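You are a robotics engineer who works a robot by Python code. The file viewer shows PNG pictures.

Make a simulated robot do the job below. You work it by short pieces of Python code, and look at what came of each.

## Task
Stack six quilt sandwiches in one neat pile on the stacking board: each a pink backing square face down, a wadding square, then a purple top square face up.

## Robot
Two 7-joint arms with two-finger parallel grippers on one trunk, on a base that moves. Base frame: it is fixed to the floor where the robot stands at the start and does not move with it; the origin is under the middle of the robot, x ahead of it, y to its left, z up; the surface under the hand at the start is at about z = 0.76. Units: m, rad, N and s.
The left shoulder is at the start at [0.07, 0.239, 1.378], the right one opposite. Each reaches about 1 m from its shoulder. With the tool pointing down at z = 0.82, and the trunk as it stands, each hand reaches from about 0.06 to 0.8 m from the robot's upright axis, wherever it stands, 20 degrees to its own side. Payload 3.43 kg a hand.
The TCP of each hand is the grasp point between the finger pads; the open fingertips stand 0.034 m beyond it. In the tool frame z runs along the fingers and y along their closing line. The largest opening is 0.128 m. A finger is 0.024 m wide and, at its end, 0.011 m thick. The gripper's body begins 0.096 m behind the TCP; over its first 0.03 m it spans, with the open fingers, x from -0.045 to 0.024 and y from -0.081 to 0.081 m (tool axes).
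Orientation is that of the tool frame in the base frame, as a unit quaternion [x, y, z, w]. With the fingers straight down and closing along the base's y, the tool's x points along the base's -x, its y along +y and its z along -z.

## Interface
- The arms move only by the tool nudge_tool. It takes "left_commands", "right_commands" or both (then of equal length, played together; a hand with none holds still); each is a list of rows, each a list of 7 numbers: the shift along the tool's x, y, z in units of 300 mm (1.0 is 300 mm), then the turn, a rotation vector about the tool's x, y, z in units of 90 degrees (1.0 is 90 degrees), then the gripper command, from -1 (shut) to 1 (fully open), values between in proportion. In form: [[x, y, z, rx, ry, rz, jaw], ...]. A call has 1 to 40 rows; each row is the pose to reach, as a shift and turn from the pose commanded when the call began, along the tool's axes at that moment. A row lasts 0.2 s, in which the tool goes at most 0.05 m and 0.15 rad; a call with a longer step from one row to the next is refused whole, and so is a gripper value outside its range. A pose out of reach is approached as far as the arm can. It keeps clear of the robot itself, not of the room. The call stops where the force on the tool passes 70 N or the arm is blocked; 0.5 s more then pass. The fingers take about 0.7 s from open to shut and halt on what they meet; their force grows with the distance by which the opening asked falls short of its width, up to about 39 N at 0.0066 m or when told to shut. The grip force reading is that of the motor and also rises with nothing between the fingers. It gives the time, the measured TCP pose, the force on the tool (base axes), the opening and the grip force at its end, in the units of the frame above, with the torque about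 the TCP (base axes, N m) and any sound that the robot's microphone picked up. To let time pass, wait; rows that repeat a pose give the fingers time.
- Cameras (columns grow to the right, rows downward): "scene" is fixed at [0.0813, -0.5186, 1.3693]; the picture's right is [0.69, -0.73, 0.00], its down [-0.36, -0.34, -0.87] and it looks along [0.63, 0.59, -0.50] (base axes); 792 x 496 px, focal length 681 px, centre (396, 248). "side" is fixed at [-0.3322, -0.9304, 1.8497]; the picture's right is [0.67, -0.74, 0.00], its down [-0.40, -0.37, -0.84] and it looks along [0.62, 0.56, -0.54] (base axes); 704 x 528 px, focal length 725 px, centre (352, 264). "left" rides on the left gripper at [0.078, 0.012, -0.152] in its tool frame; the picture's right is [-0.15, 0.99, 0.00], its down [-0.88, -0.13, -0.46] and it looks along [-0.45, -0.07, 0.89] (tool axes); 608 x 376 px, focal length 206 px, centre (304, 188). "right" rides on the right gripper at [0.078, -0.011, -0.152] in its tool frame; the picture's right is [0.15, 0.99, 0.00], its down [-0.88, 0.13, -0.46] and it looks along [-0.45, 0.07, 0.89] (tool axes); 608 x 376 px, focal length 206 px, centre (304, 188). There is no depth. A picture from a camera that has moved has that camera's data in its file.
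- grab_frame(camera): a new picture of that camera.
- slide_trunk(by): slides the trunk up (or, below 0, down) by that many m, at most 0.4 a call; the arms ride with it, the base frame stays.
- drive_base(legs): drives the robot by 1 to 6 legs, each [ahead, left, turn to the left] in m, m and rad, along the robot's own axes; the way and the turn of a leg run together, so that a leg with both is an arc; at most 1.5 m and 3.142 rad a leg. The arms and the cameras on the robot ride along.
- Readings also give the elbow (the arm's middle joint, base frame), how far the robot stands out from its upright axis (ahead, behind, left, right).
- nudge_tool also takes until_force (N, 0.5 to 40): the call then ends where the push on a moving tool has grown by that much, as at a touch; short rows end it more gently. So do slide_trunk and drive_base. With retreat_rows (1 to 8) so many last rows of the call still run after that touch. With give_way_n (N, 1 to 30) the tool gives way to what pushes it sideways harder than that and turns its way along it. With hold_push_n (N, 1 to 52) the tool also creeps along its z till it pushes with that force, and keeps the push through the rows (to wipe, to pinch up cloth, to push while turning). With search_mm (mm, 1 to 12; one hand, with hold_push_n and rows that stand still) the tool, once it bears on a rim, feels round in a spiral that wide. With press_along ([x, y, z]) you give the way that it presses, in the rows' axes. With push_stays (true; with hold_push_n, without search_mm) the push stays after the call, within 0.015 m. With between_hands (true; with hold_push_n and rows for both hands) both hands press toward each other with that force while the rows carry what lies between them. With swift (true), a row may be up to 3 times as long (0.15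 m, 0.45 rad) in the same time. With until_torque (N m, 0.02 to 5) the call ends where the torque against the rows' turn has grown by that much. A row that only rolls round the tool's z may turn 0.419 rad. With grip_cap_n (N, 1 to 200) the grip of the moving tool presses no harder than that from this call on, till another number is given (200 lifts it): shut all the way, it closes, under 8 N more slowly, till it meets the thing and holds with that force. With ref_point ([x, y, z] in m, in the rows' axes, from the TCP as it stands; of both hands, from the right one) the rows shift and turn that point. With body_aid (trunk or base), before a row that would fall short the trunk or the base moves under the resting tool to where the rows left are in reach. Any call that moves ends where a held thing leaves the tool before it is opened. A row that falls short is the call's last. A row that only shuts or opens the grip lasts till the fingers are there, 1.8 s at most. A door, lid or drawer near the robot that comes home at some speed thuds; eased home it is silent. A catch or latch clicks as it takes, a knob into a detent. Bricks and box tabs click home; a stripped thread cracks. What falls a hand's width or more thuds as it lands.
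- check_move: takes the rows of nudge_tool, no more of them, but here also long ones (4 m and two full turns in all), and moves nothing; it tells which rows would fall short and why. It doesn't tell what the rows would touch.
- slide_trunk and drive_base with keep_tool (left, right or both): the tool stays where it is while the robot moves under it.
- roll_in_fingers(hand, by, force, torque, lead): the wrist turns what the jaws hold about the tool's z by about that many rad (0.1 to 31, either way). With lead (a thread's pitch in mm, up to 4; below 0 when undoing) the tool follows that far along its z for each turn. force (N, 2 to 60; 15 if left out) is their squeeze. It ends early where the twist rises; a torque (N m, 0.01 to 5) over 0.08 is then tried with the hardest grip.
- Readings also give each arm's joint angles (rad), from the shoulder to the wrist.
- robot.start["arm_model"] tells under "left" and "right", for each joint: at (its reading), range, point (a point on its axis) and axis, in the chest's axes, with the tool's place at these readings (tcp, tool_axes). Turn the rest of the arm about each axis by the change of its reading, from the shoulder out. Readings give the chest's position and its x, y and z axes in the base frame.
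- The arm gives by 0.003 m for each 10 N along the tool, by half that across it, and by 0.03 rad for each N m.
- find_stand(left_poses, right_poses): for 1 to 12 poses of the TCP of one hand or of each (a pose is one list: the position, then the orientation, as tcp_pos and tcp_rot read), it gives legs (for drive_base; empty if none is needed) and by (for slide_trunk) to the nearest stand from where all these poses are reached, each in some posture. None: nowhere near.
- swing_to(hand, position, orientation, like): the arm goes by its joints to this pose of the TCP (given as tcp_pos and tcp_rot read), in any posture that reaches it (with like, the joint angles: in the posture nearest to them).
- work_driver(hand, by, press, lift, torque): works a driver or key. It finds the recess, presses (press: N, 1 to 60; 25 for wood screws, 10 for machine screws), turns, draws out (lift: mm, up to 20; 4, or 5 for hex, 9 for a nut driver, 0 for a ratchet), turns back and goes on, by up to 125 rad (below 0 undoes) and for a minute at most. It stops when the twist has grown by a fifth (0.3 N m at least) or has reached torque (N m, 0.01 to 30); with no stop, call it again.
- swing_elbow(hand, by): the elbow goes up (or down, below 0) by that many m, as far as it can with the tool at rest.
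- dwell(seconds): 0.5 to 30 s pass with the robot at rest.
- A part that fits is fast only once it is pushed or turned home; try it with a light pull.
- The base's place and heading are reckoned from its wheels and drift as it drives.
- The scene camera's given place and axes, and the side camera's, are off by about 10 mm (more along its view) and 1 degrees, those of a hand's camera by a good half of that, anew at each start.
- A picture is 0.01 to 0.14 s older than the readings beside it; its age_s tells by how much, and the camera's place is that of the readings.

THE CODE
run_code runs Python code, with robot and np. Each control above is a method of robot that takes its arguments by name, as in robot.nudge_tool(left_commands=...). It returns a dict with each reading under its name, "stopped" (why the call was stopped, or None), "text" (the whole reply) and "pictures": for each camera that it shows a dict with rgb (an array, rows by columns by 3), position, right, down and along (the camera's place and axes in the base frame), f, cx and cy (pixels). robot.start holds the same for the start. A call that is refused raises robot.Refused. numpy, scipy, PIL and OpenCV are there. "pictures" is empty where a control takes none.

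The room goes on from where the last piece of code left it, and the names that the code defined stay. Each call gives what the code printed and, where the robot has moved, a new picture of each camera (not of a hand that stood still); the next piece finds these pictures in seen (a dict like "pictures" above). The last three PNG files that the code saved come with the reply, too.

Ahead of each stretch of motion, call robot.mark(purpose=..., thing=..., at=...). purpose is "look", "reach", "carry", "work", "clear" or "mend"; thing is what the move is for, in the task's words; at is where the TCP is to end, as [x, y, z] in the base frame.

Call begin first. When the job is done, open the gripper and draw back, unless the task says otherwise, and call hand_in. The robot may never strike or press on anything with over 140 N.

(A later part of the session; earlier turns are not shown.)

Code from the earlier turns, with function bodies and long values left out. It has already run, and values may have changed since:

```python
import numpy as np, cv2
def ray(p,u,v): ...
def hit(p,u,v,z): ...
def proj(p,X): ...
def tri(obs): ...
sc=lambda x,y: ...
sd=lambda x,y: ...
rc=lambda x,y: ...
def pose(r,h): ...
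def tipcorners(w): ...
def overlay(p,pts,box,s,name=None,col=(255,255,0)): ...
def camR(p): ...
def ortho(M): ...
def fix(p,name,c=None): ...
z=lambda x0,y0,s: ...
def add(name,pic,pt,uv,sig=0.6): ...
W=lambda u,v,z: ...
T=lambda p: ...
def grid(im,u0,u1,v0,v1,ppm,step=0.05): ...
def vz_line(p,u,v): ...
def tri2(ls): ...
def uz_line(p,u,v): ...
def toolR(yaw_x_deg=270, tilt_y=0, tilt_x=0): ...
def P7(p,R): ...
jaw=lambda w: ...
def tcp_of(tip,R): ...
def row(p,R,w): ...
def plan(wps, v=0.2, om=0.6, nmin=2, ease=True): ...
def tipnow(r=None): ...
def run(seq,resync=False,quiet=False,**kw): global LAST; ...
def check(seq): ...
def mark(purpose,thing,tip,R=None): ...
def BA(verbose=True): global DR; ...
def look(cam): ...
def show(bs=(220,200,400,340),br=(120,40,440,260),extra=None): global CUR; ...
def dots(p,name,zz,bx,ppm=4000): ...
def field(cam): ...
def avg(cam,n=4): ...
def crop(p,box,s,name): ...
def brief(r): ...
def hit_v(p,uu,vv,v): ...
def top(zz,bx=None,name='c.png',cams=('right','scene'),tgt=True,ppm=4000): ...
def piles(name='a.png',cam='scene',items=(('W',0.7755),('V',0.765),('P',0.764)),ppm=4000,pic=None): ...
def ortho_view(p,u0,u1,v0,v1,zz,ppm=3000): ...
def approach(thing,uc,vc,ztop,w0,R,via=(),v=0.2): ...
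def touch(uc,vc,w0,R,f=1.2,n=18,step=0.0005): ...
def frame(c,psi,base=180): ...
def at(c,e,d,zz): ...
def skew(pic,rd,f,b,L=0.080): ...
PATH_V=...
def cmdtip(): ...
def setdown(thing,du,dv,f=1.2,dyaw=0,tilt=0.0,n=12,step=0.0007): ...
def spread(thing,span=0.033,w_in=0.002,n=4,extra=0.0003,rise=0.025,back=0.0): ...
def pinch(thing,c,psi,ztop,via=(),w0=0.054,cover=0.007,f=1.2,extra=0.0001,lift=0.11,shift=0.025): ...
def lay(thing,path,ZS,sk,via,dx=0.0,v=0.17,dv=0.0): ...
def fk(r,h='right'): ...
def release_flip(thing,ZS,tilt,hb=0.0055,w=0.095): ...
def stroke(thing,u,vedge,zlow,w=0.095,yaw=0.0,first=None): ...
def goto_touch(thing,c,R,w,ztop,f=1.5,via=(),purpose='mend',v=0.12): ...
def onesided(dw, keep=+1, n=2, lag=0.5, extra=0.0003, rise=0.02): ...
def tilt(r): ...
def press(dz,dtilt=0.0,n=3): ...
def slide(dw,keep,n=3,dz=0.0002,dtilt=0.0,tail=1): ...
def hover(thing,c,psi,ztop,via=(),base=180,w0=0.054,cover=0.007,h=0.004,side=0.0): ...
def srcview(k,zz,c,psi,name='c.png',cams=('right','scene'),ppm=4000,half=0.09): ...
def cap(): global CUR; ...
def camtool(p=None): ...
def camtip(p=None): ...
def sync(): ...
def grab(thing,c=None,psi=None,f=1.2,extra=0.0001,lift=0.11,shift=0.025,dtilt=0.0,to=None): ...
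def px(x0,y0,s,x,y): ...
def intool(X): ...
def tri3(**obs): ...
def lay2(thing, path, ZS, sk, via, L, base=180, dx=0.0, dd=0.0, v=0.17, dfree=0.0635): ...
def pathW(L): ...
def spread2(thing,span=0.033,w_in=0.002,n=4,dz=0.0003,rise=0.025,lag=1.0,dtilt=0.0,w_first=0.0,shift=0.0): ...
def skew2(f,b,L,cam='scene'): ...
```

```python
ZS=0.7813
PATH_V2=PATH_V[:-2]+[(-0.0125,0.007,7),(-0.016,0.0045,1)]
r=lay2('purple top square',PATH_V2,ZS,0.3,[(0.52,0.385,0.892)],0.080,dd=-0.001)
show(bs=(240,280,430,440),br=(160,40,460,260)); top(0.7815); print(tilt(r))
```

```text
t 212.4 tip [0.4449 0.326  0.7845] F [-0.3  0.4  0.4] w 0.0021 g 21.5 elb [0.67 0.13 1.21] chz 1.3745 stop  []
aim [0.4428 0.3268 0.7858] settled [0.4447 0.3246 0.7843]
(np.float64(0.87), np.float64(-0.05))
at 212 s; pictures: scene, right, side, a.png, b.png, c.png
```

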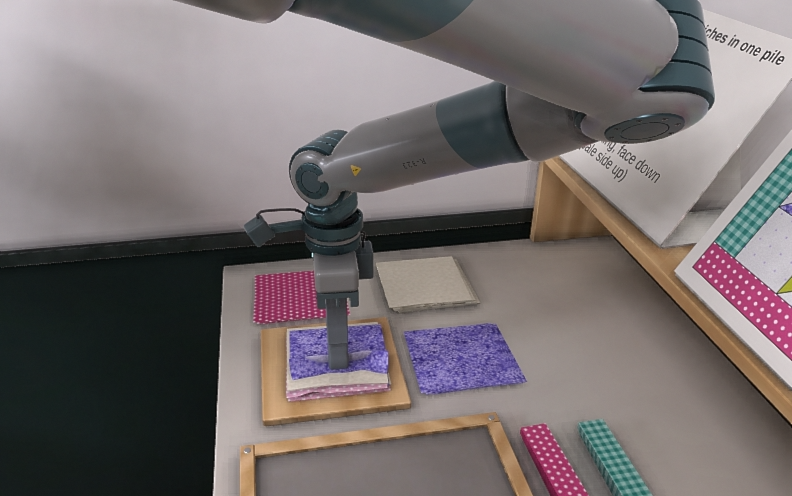

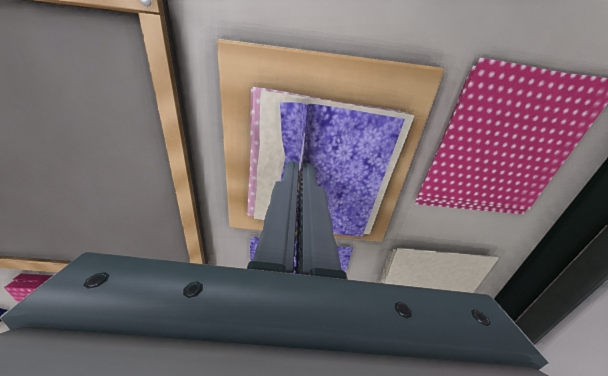

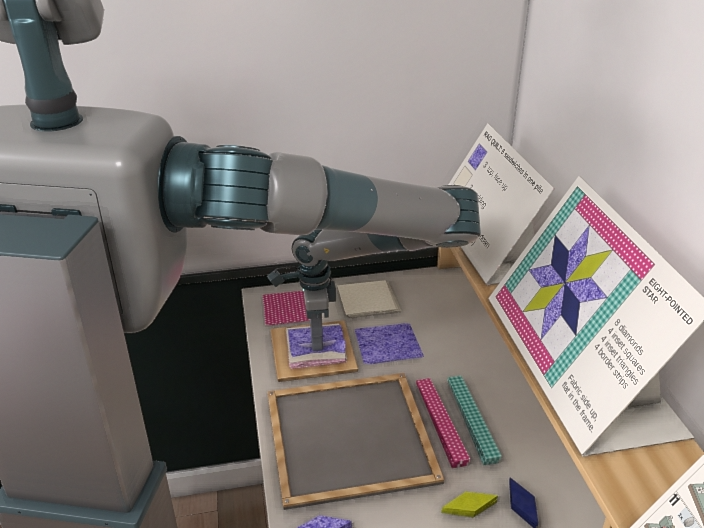

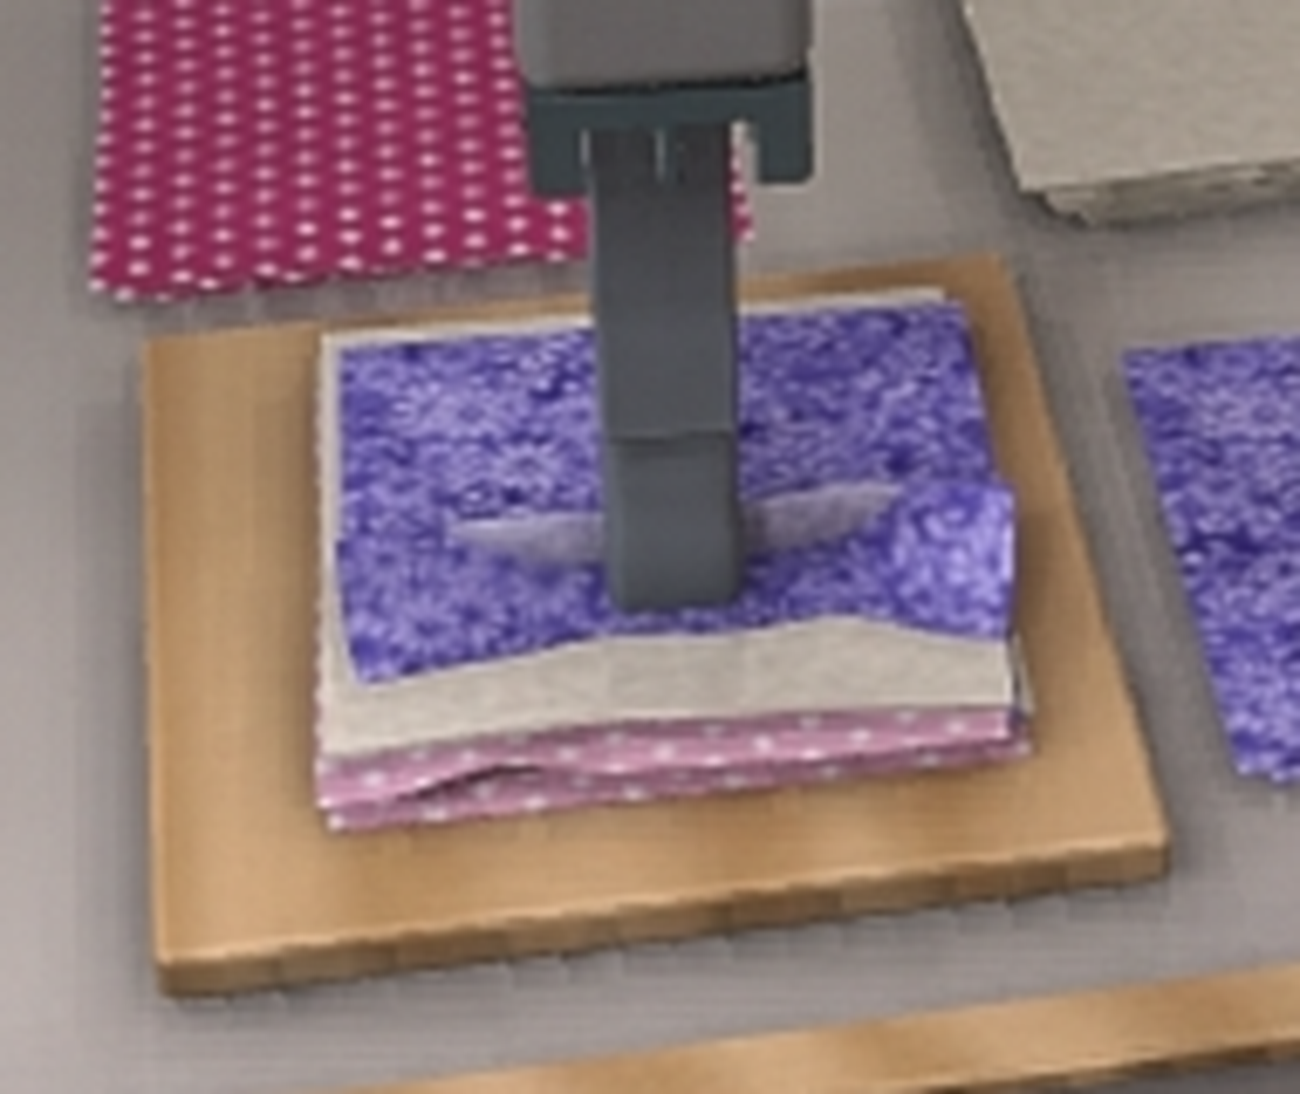

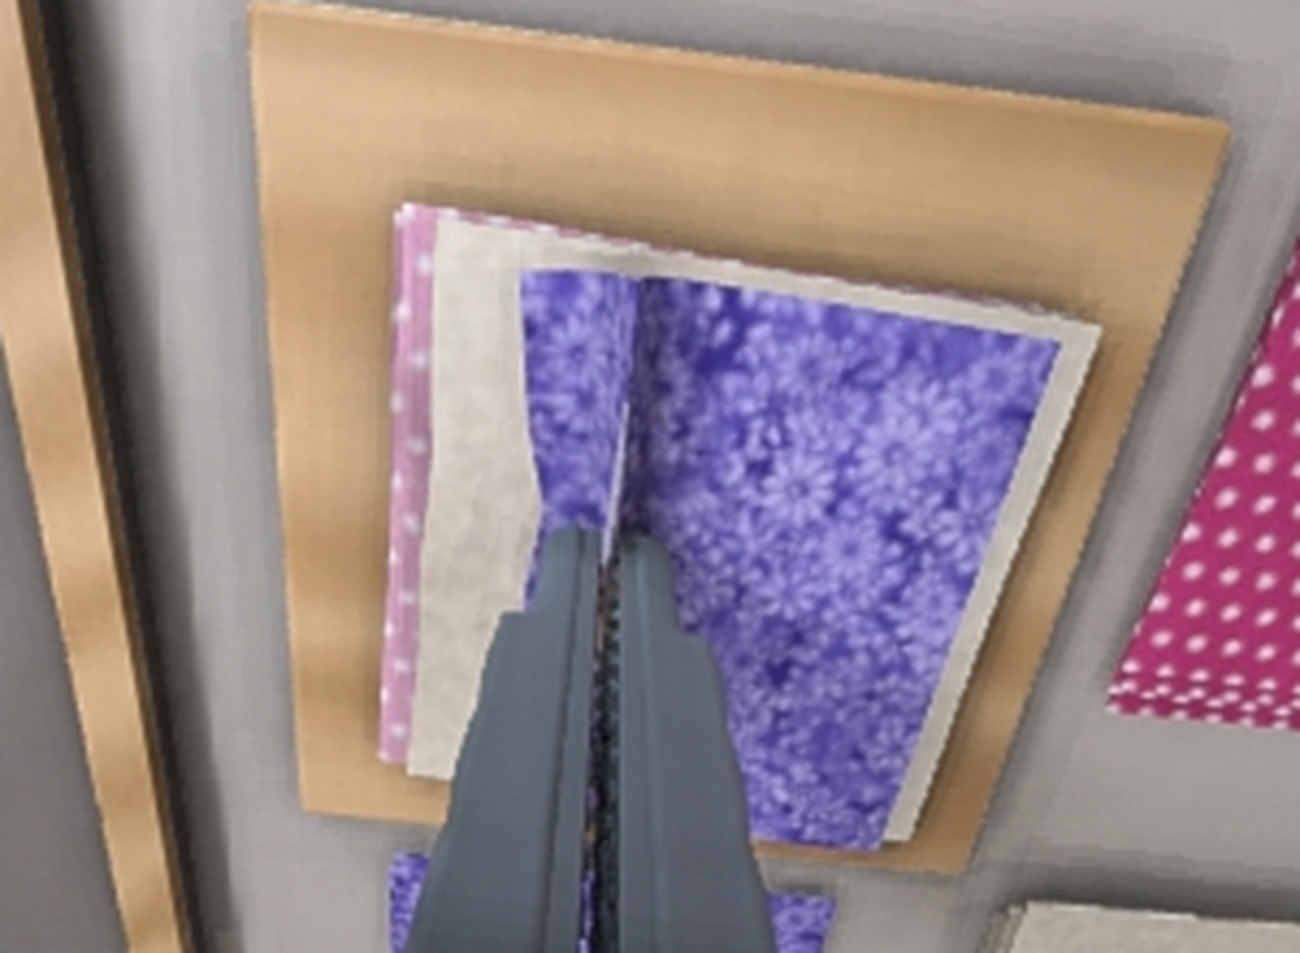

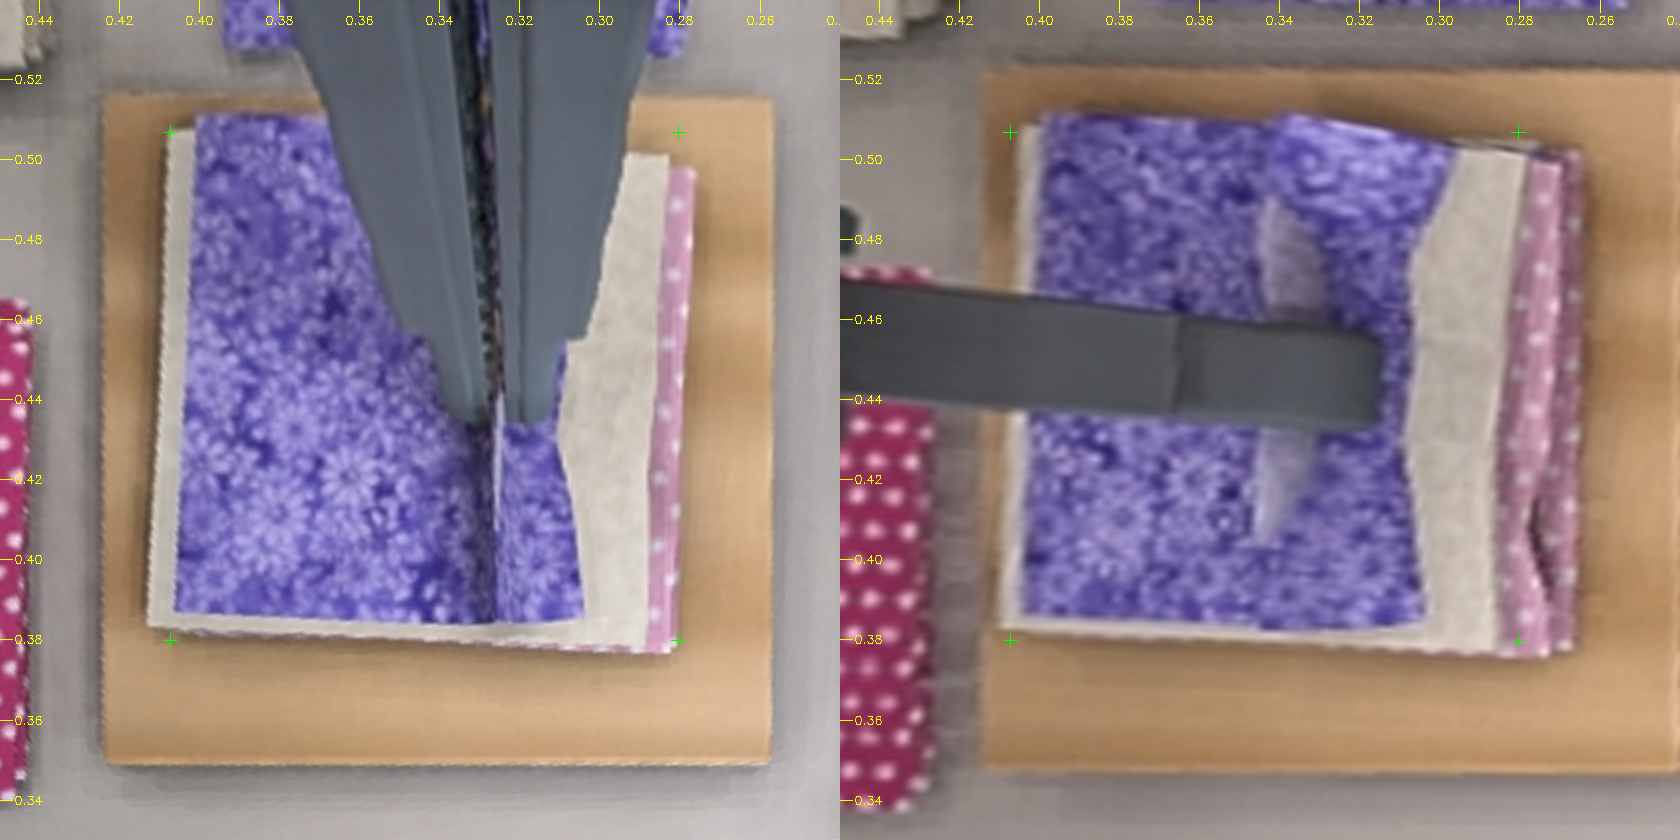

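```python
r=setdown('purple top square',-0.004,0.0005,f=1.2,tilt=-1.0); print(tilt(r))
r=spread2('purple top square',span=0.032,w_in=0.002,n=4,dz=0.0002,lag=0.7,shift=0.0005)
show(bs=(240,280,430,440),br=(160,40,460,260)); top(0.7815)
```

```text
t 214.9 tip [0.4401 0.3259 0.7812] F [0.26 0.32 0.6 ] w 0.0021 g 21.5 elb [0.67 0.13 1.21] chz 1.3745 stop stopped in row 6 (right hand): the force on the tool changed by as muc []
(np.float64(-0.0), np.float64(-0.0))
t 216.9 tip [0.4408 0.3076 0.8067] F [-0.34 -0.88 -0.5 ] w 0.0342 g 0.1 elb [0.68 0.11 1.22] chz 1.3745 stop  []
at 217 s; pictures: scene, right, side, a.png, b.png, c.png
```

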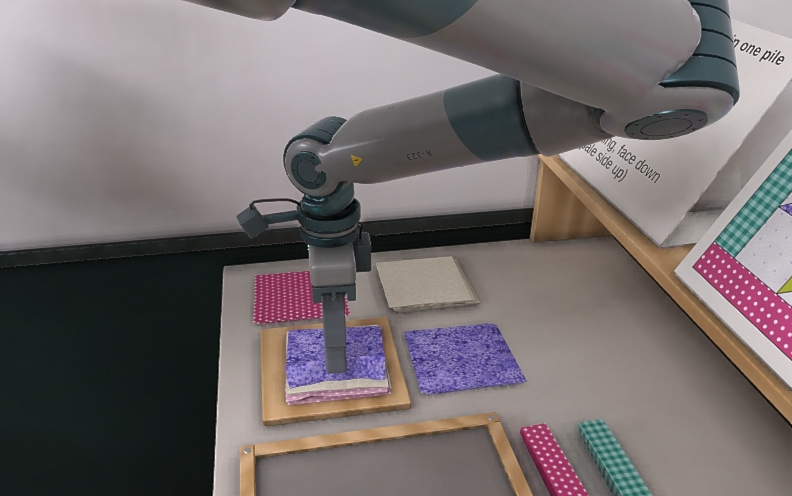

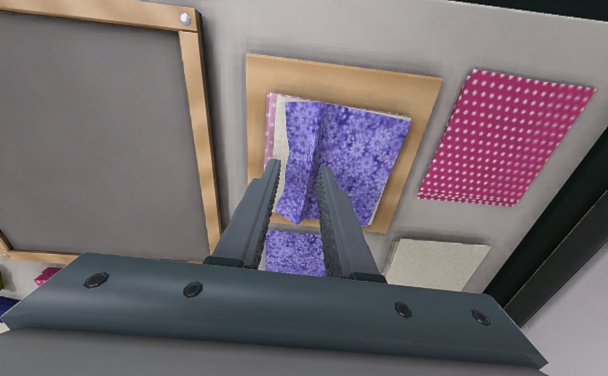

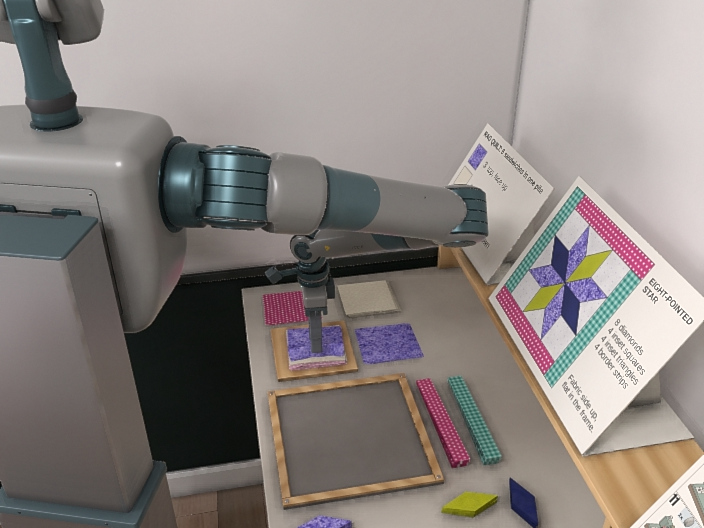

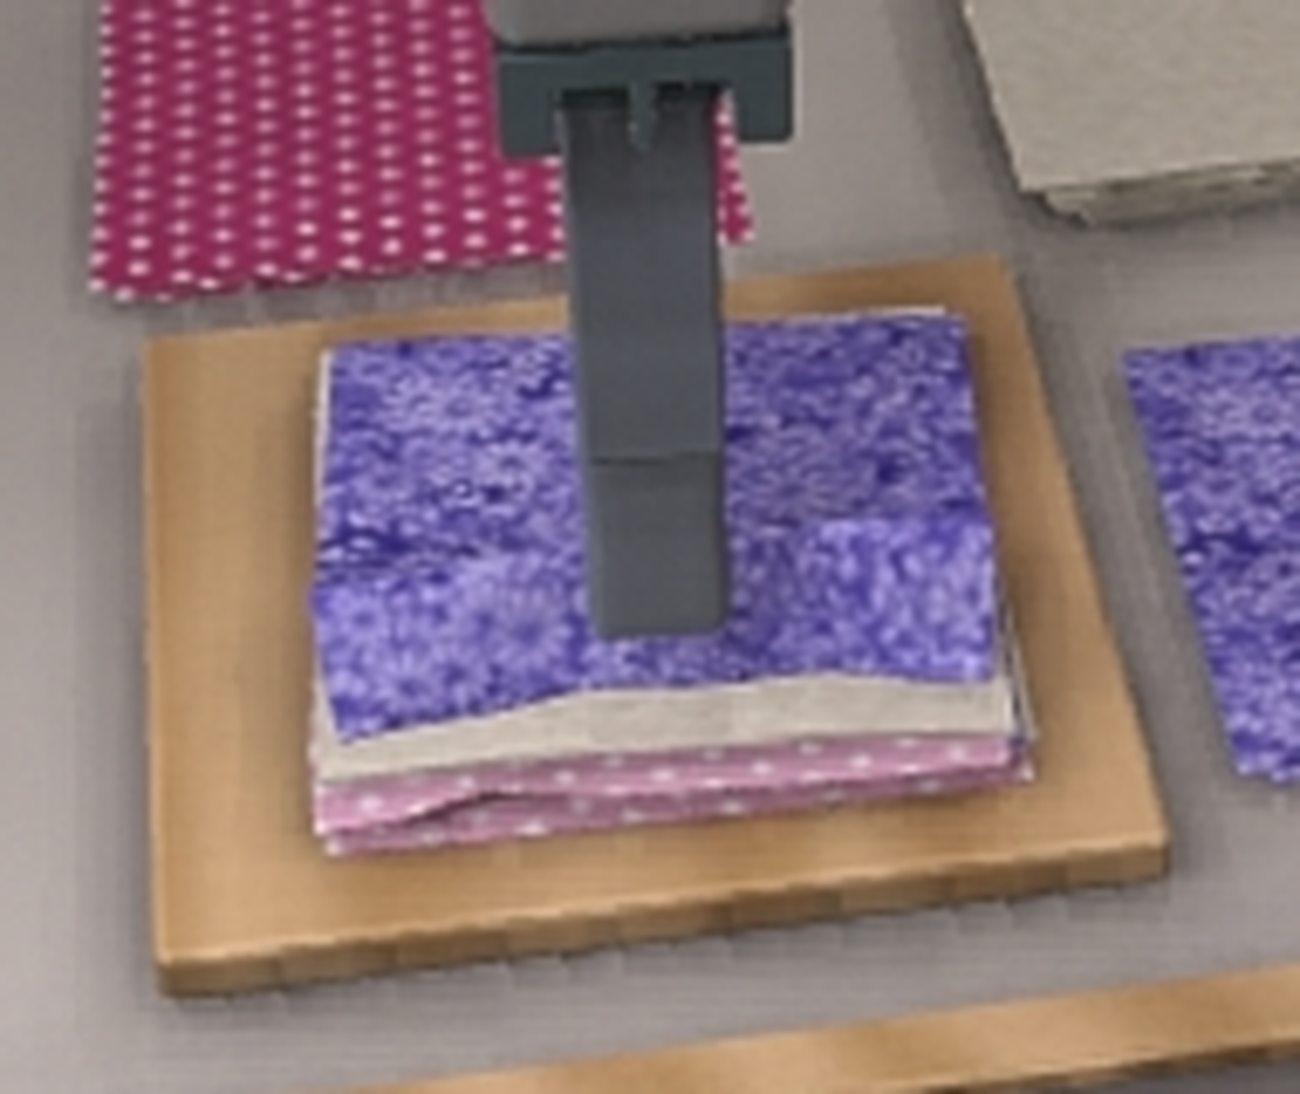

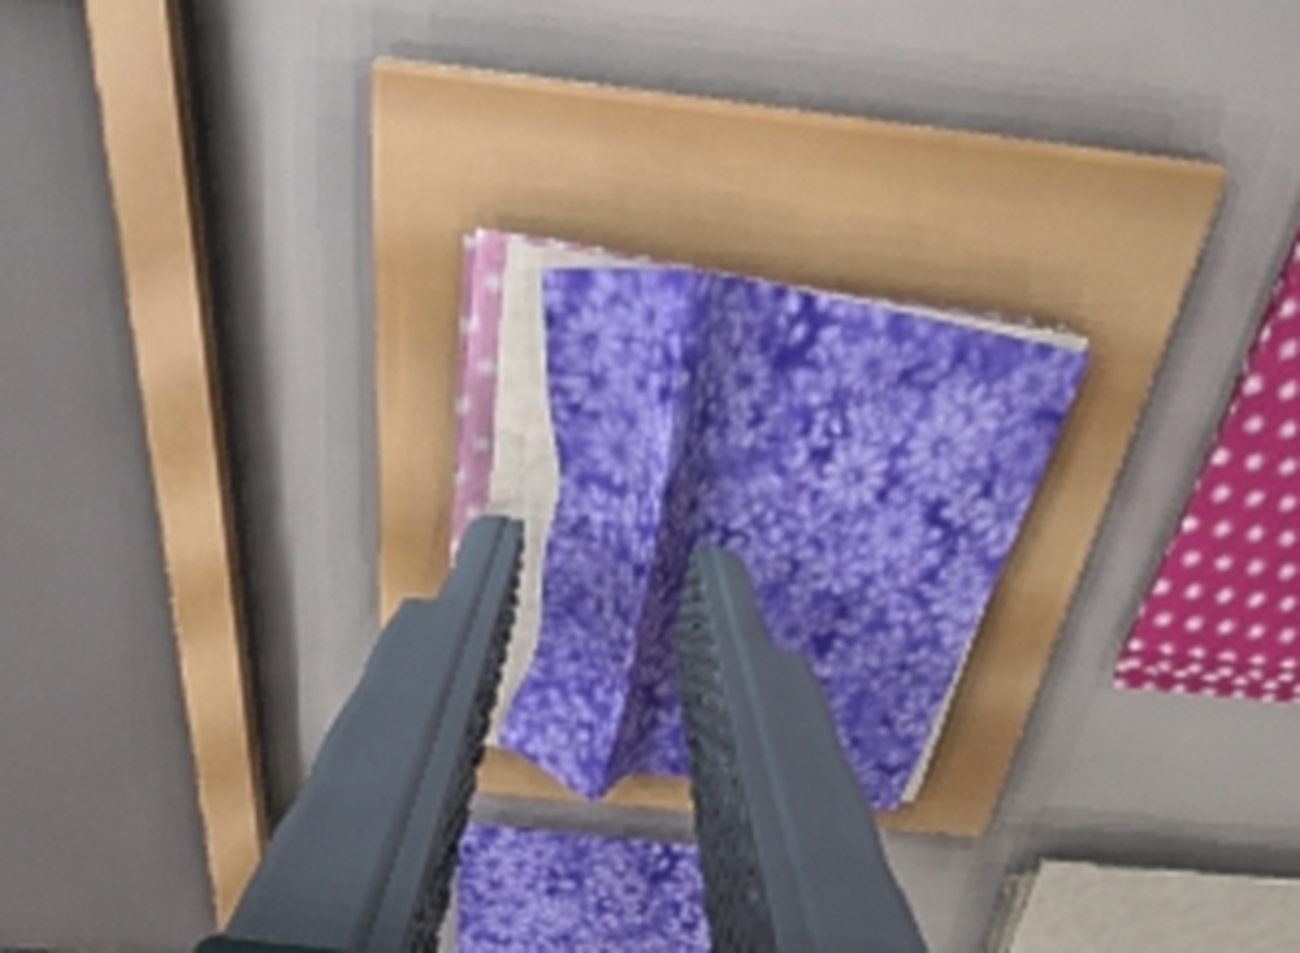

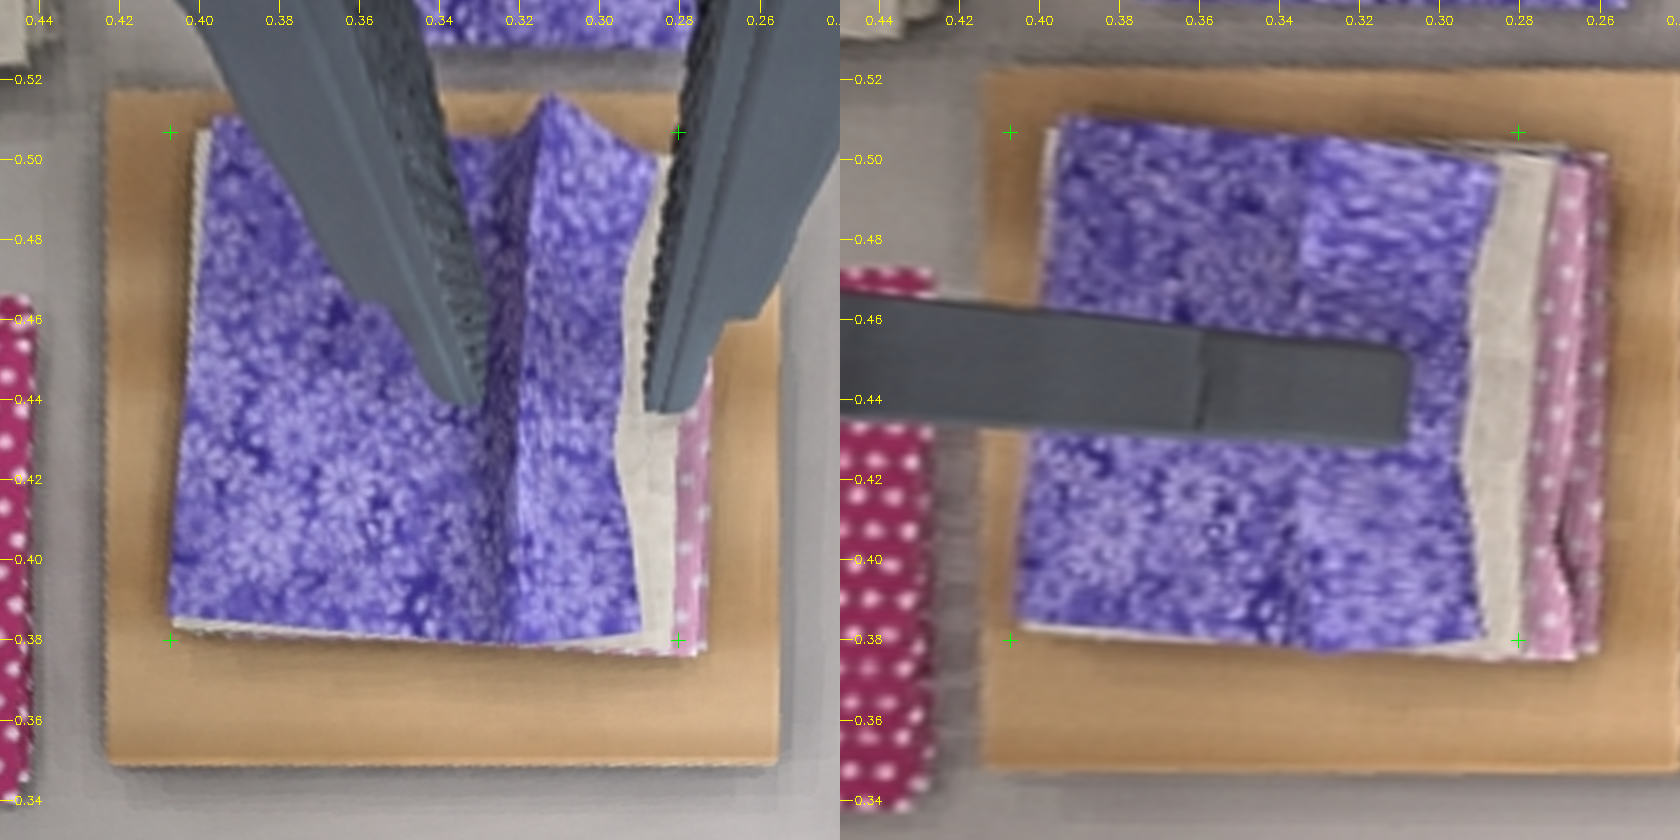

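```python
R=toolR(180-3.2,tilt_x=0.0); w=0.036
r=goto_touch('purple top square',(0.4415,0.3228),R,w,0.7815,f=2.0); print(tilt(r))
r=press(0.0006,0.0,2)
show(bs=(240,280,430,440),br=(160,40,460,260)); top(0.7815)
```

```text
t 218.0 tip [0.4403 0.324  0.785 ] F [ 0.4  0.3 -0.1] w 0.0363 g 0.1 elb [0.67 0.13 1.2 ] chz 1.3745 stop  []
t 220.2 tip [0.4412 0.324  0.7811] F [-0.36  0.48  1.2 ] w 0.0363 g 0.1 elb [0.67 0.12 1.21] chz 1.3745 stop stopped in row 8 (right hand): the force on the tool changed by as muc []
(np.float64(-0.11), np.float64(-0.04))
t 220.6 tip [0.4412 0.3243 0.7809] F [-0.24 -0.68  1.7 ] w 0.0363 g 0.0 elb [0.67 0.12 1.21] chz 1.3745 stop  []
tilt (np.float64(-0.11), np.float64(-0.04)) tool F [ 0.2  -0.69 -1.7 ] tool torque [ 0.026  0.031 -0.01 ]
at 221 s; pictures: scene, right, side, a.png, b.png, c.png
```

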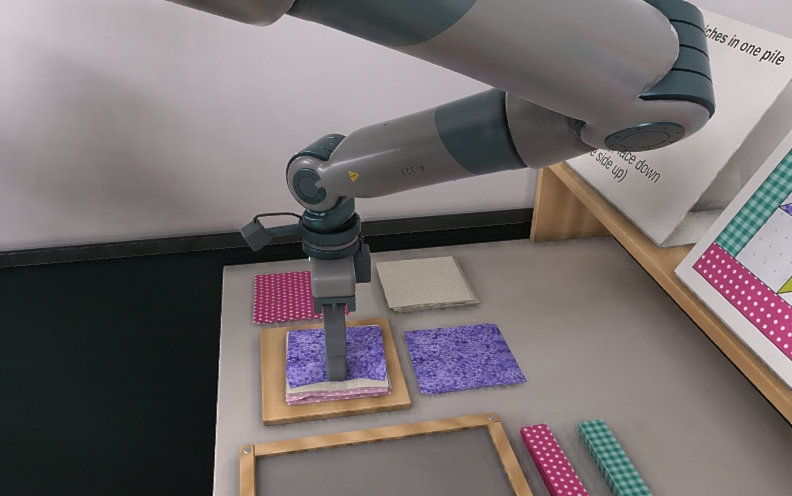

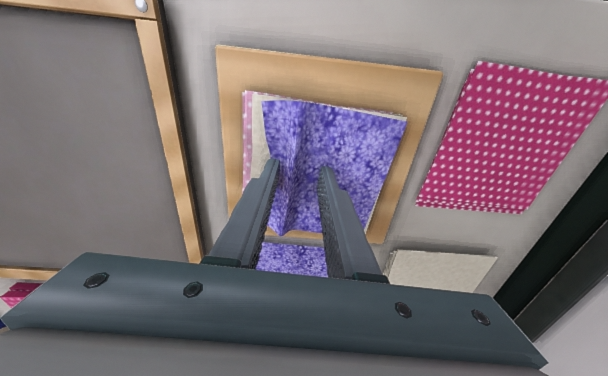

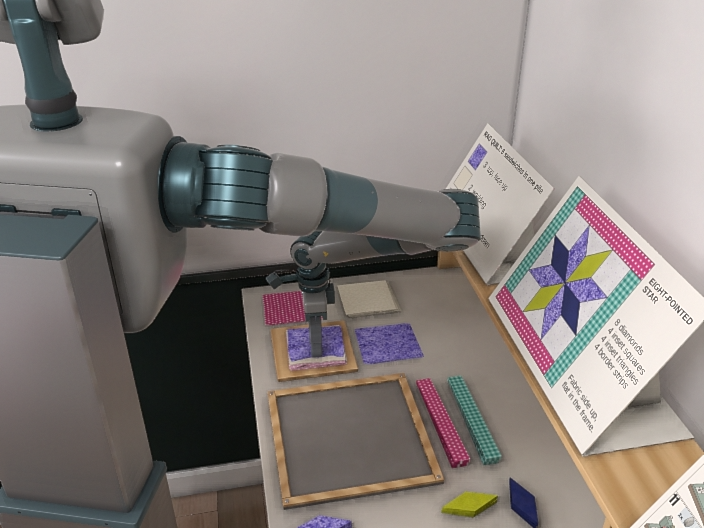

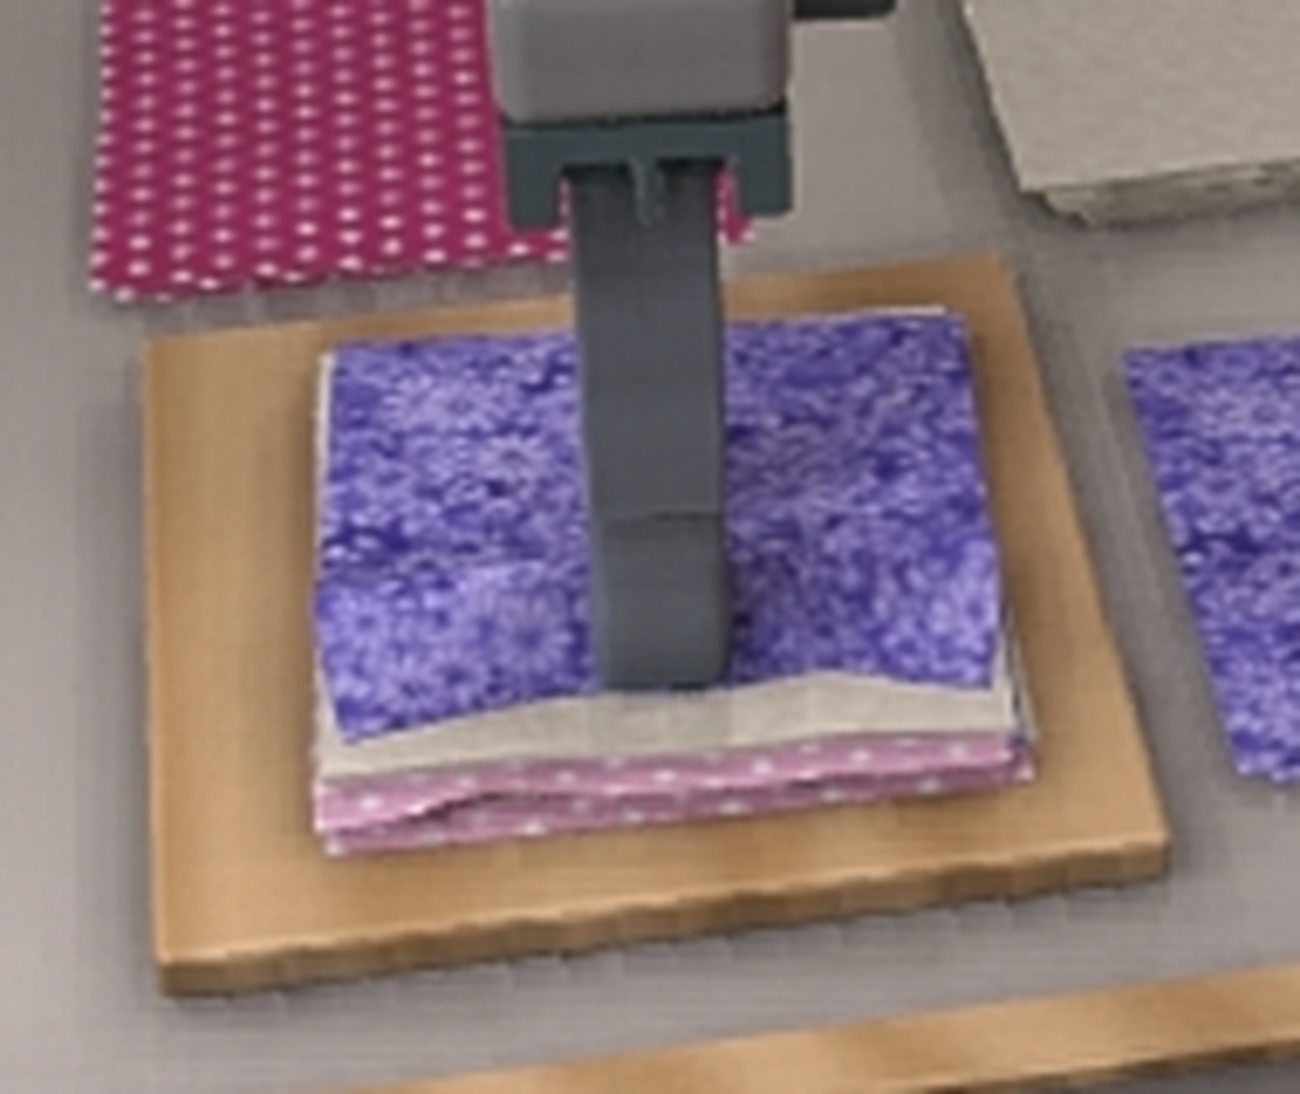

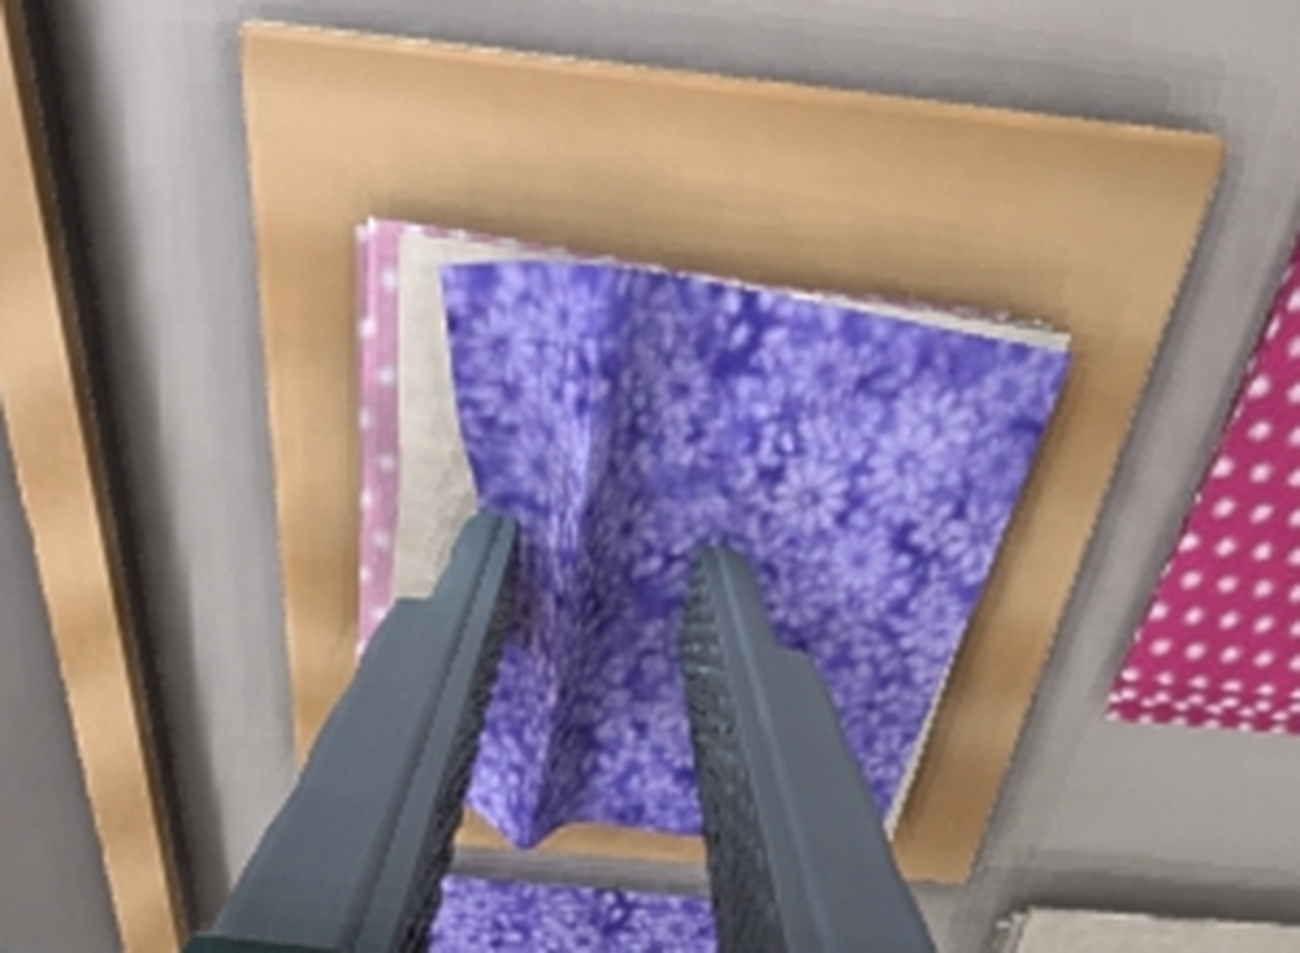

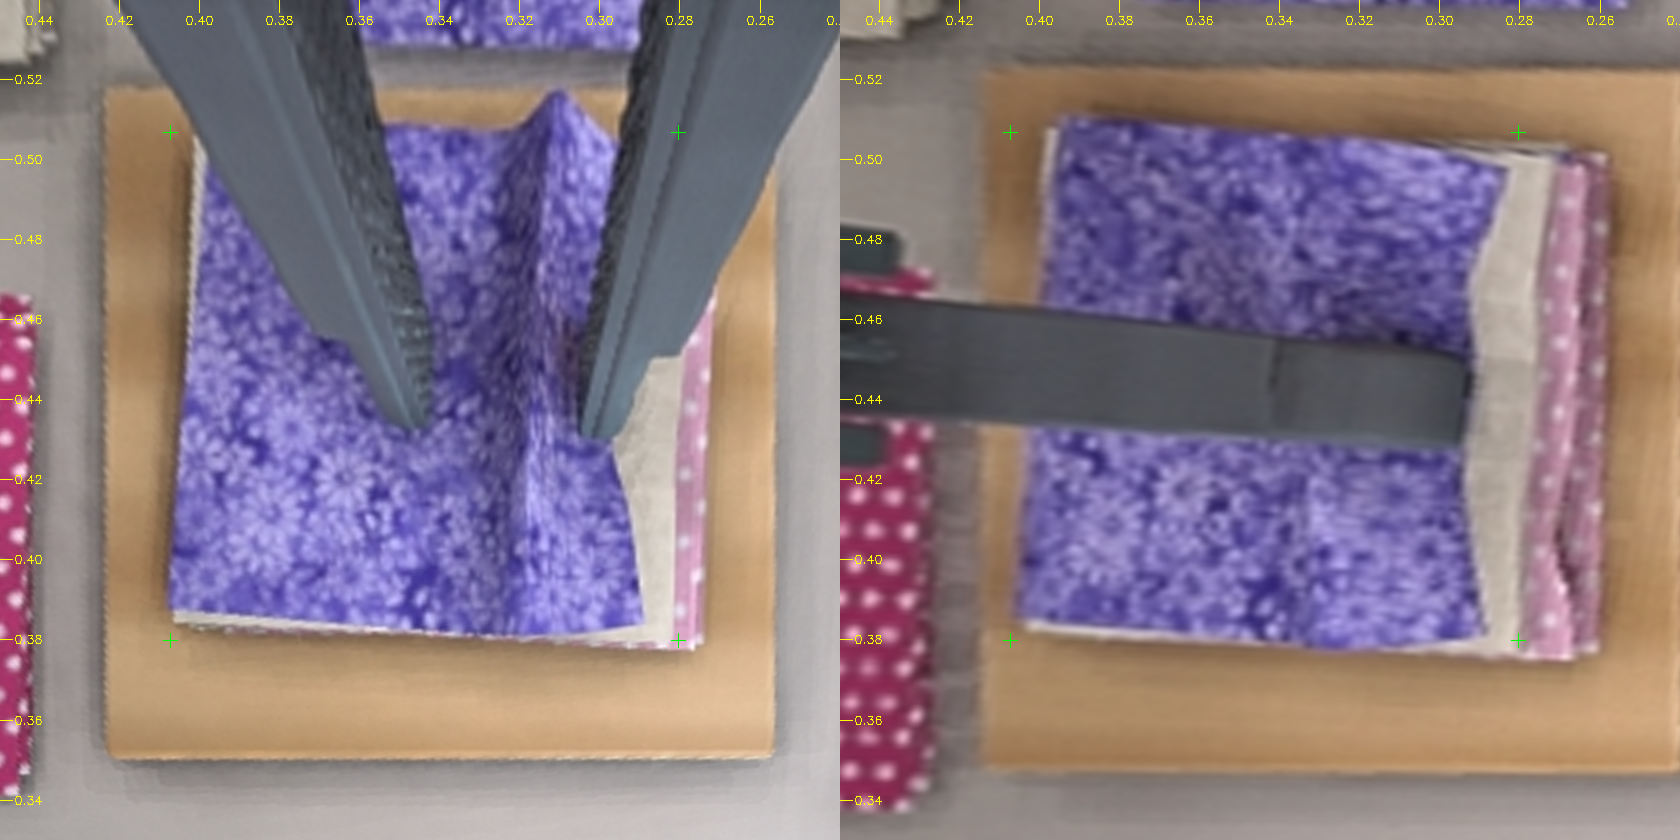

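```python
mark('mend','purple top square',cmdtip()+[0,-0.009,0])
r=run(slide(0.019,+1,n=5,dz=0.0004,tail=1)); print(tilt(r))
show(bs=(240,280,430,440),br=(160,40,460,260)); top(0.7815)
```

```text
t 222.1 tip [0.4418 0.3141 0.7815] F [-0.04  1.22  2.2 ] w 0.0548 g 0.0 elb [0.68 0.12 1.2 ] chz 1.3745 stop  []
(np.float64(-0.22), np.float64(-0.08))
at 222 s; pictures: scene, right, side, a.png, b.png, c.png
```

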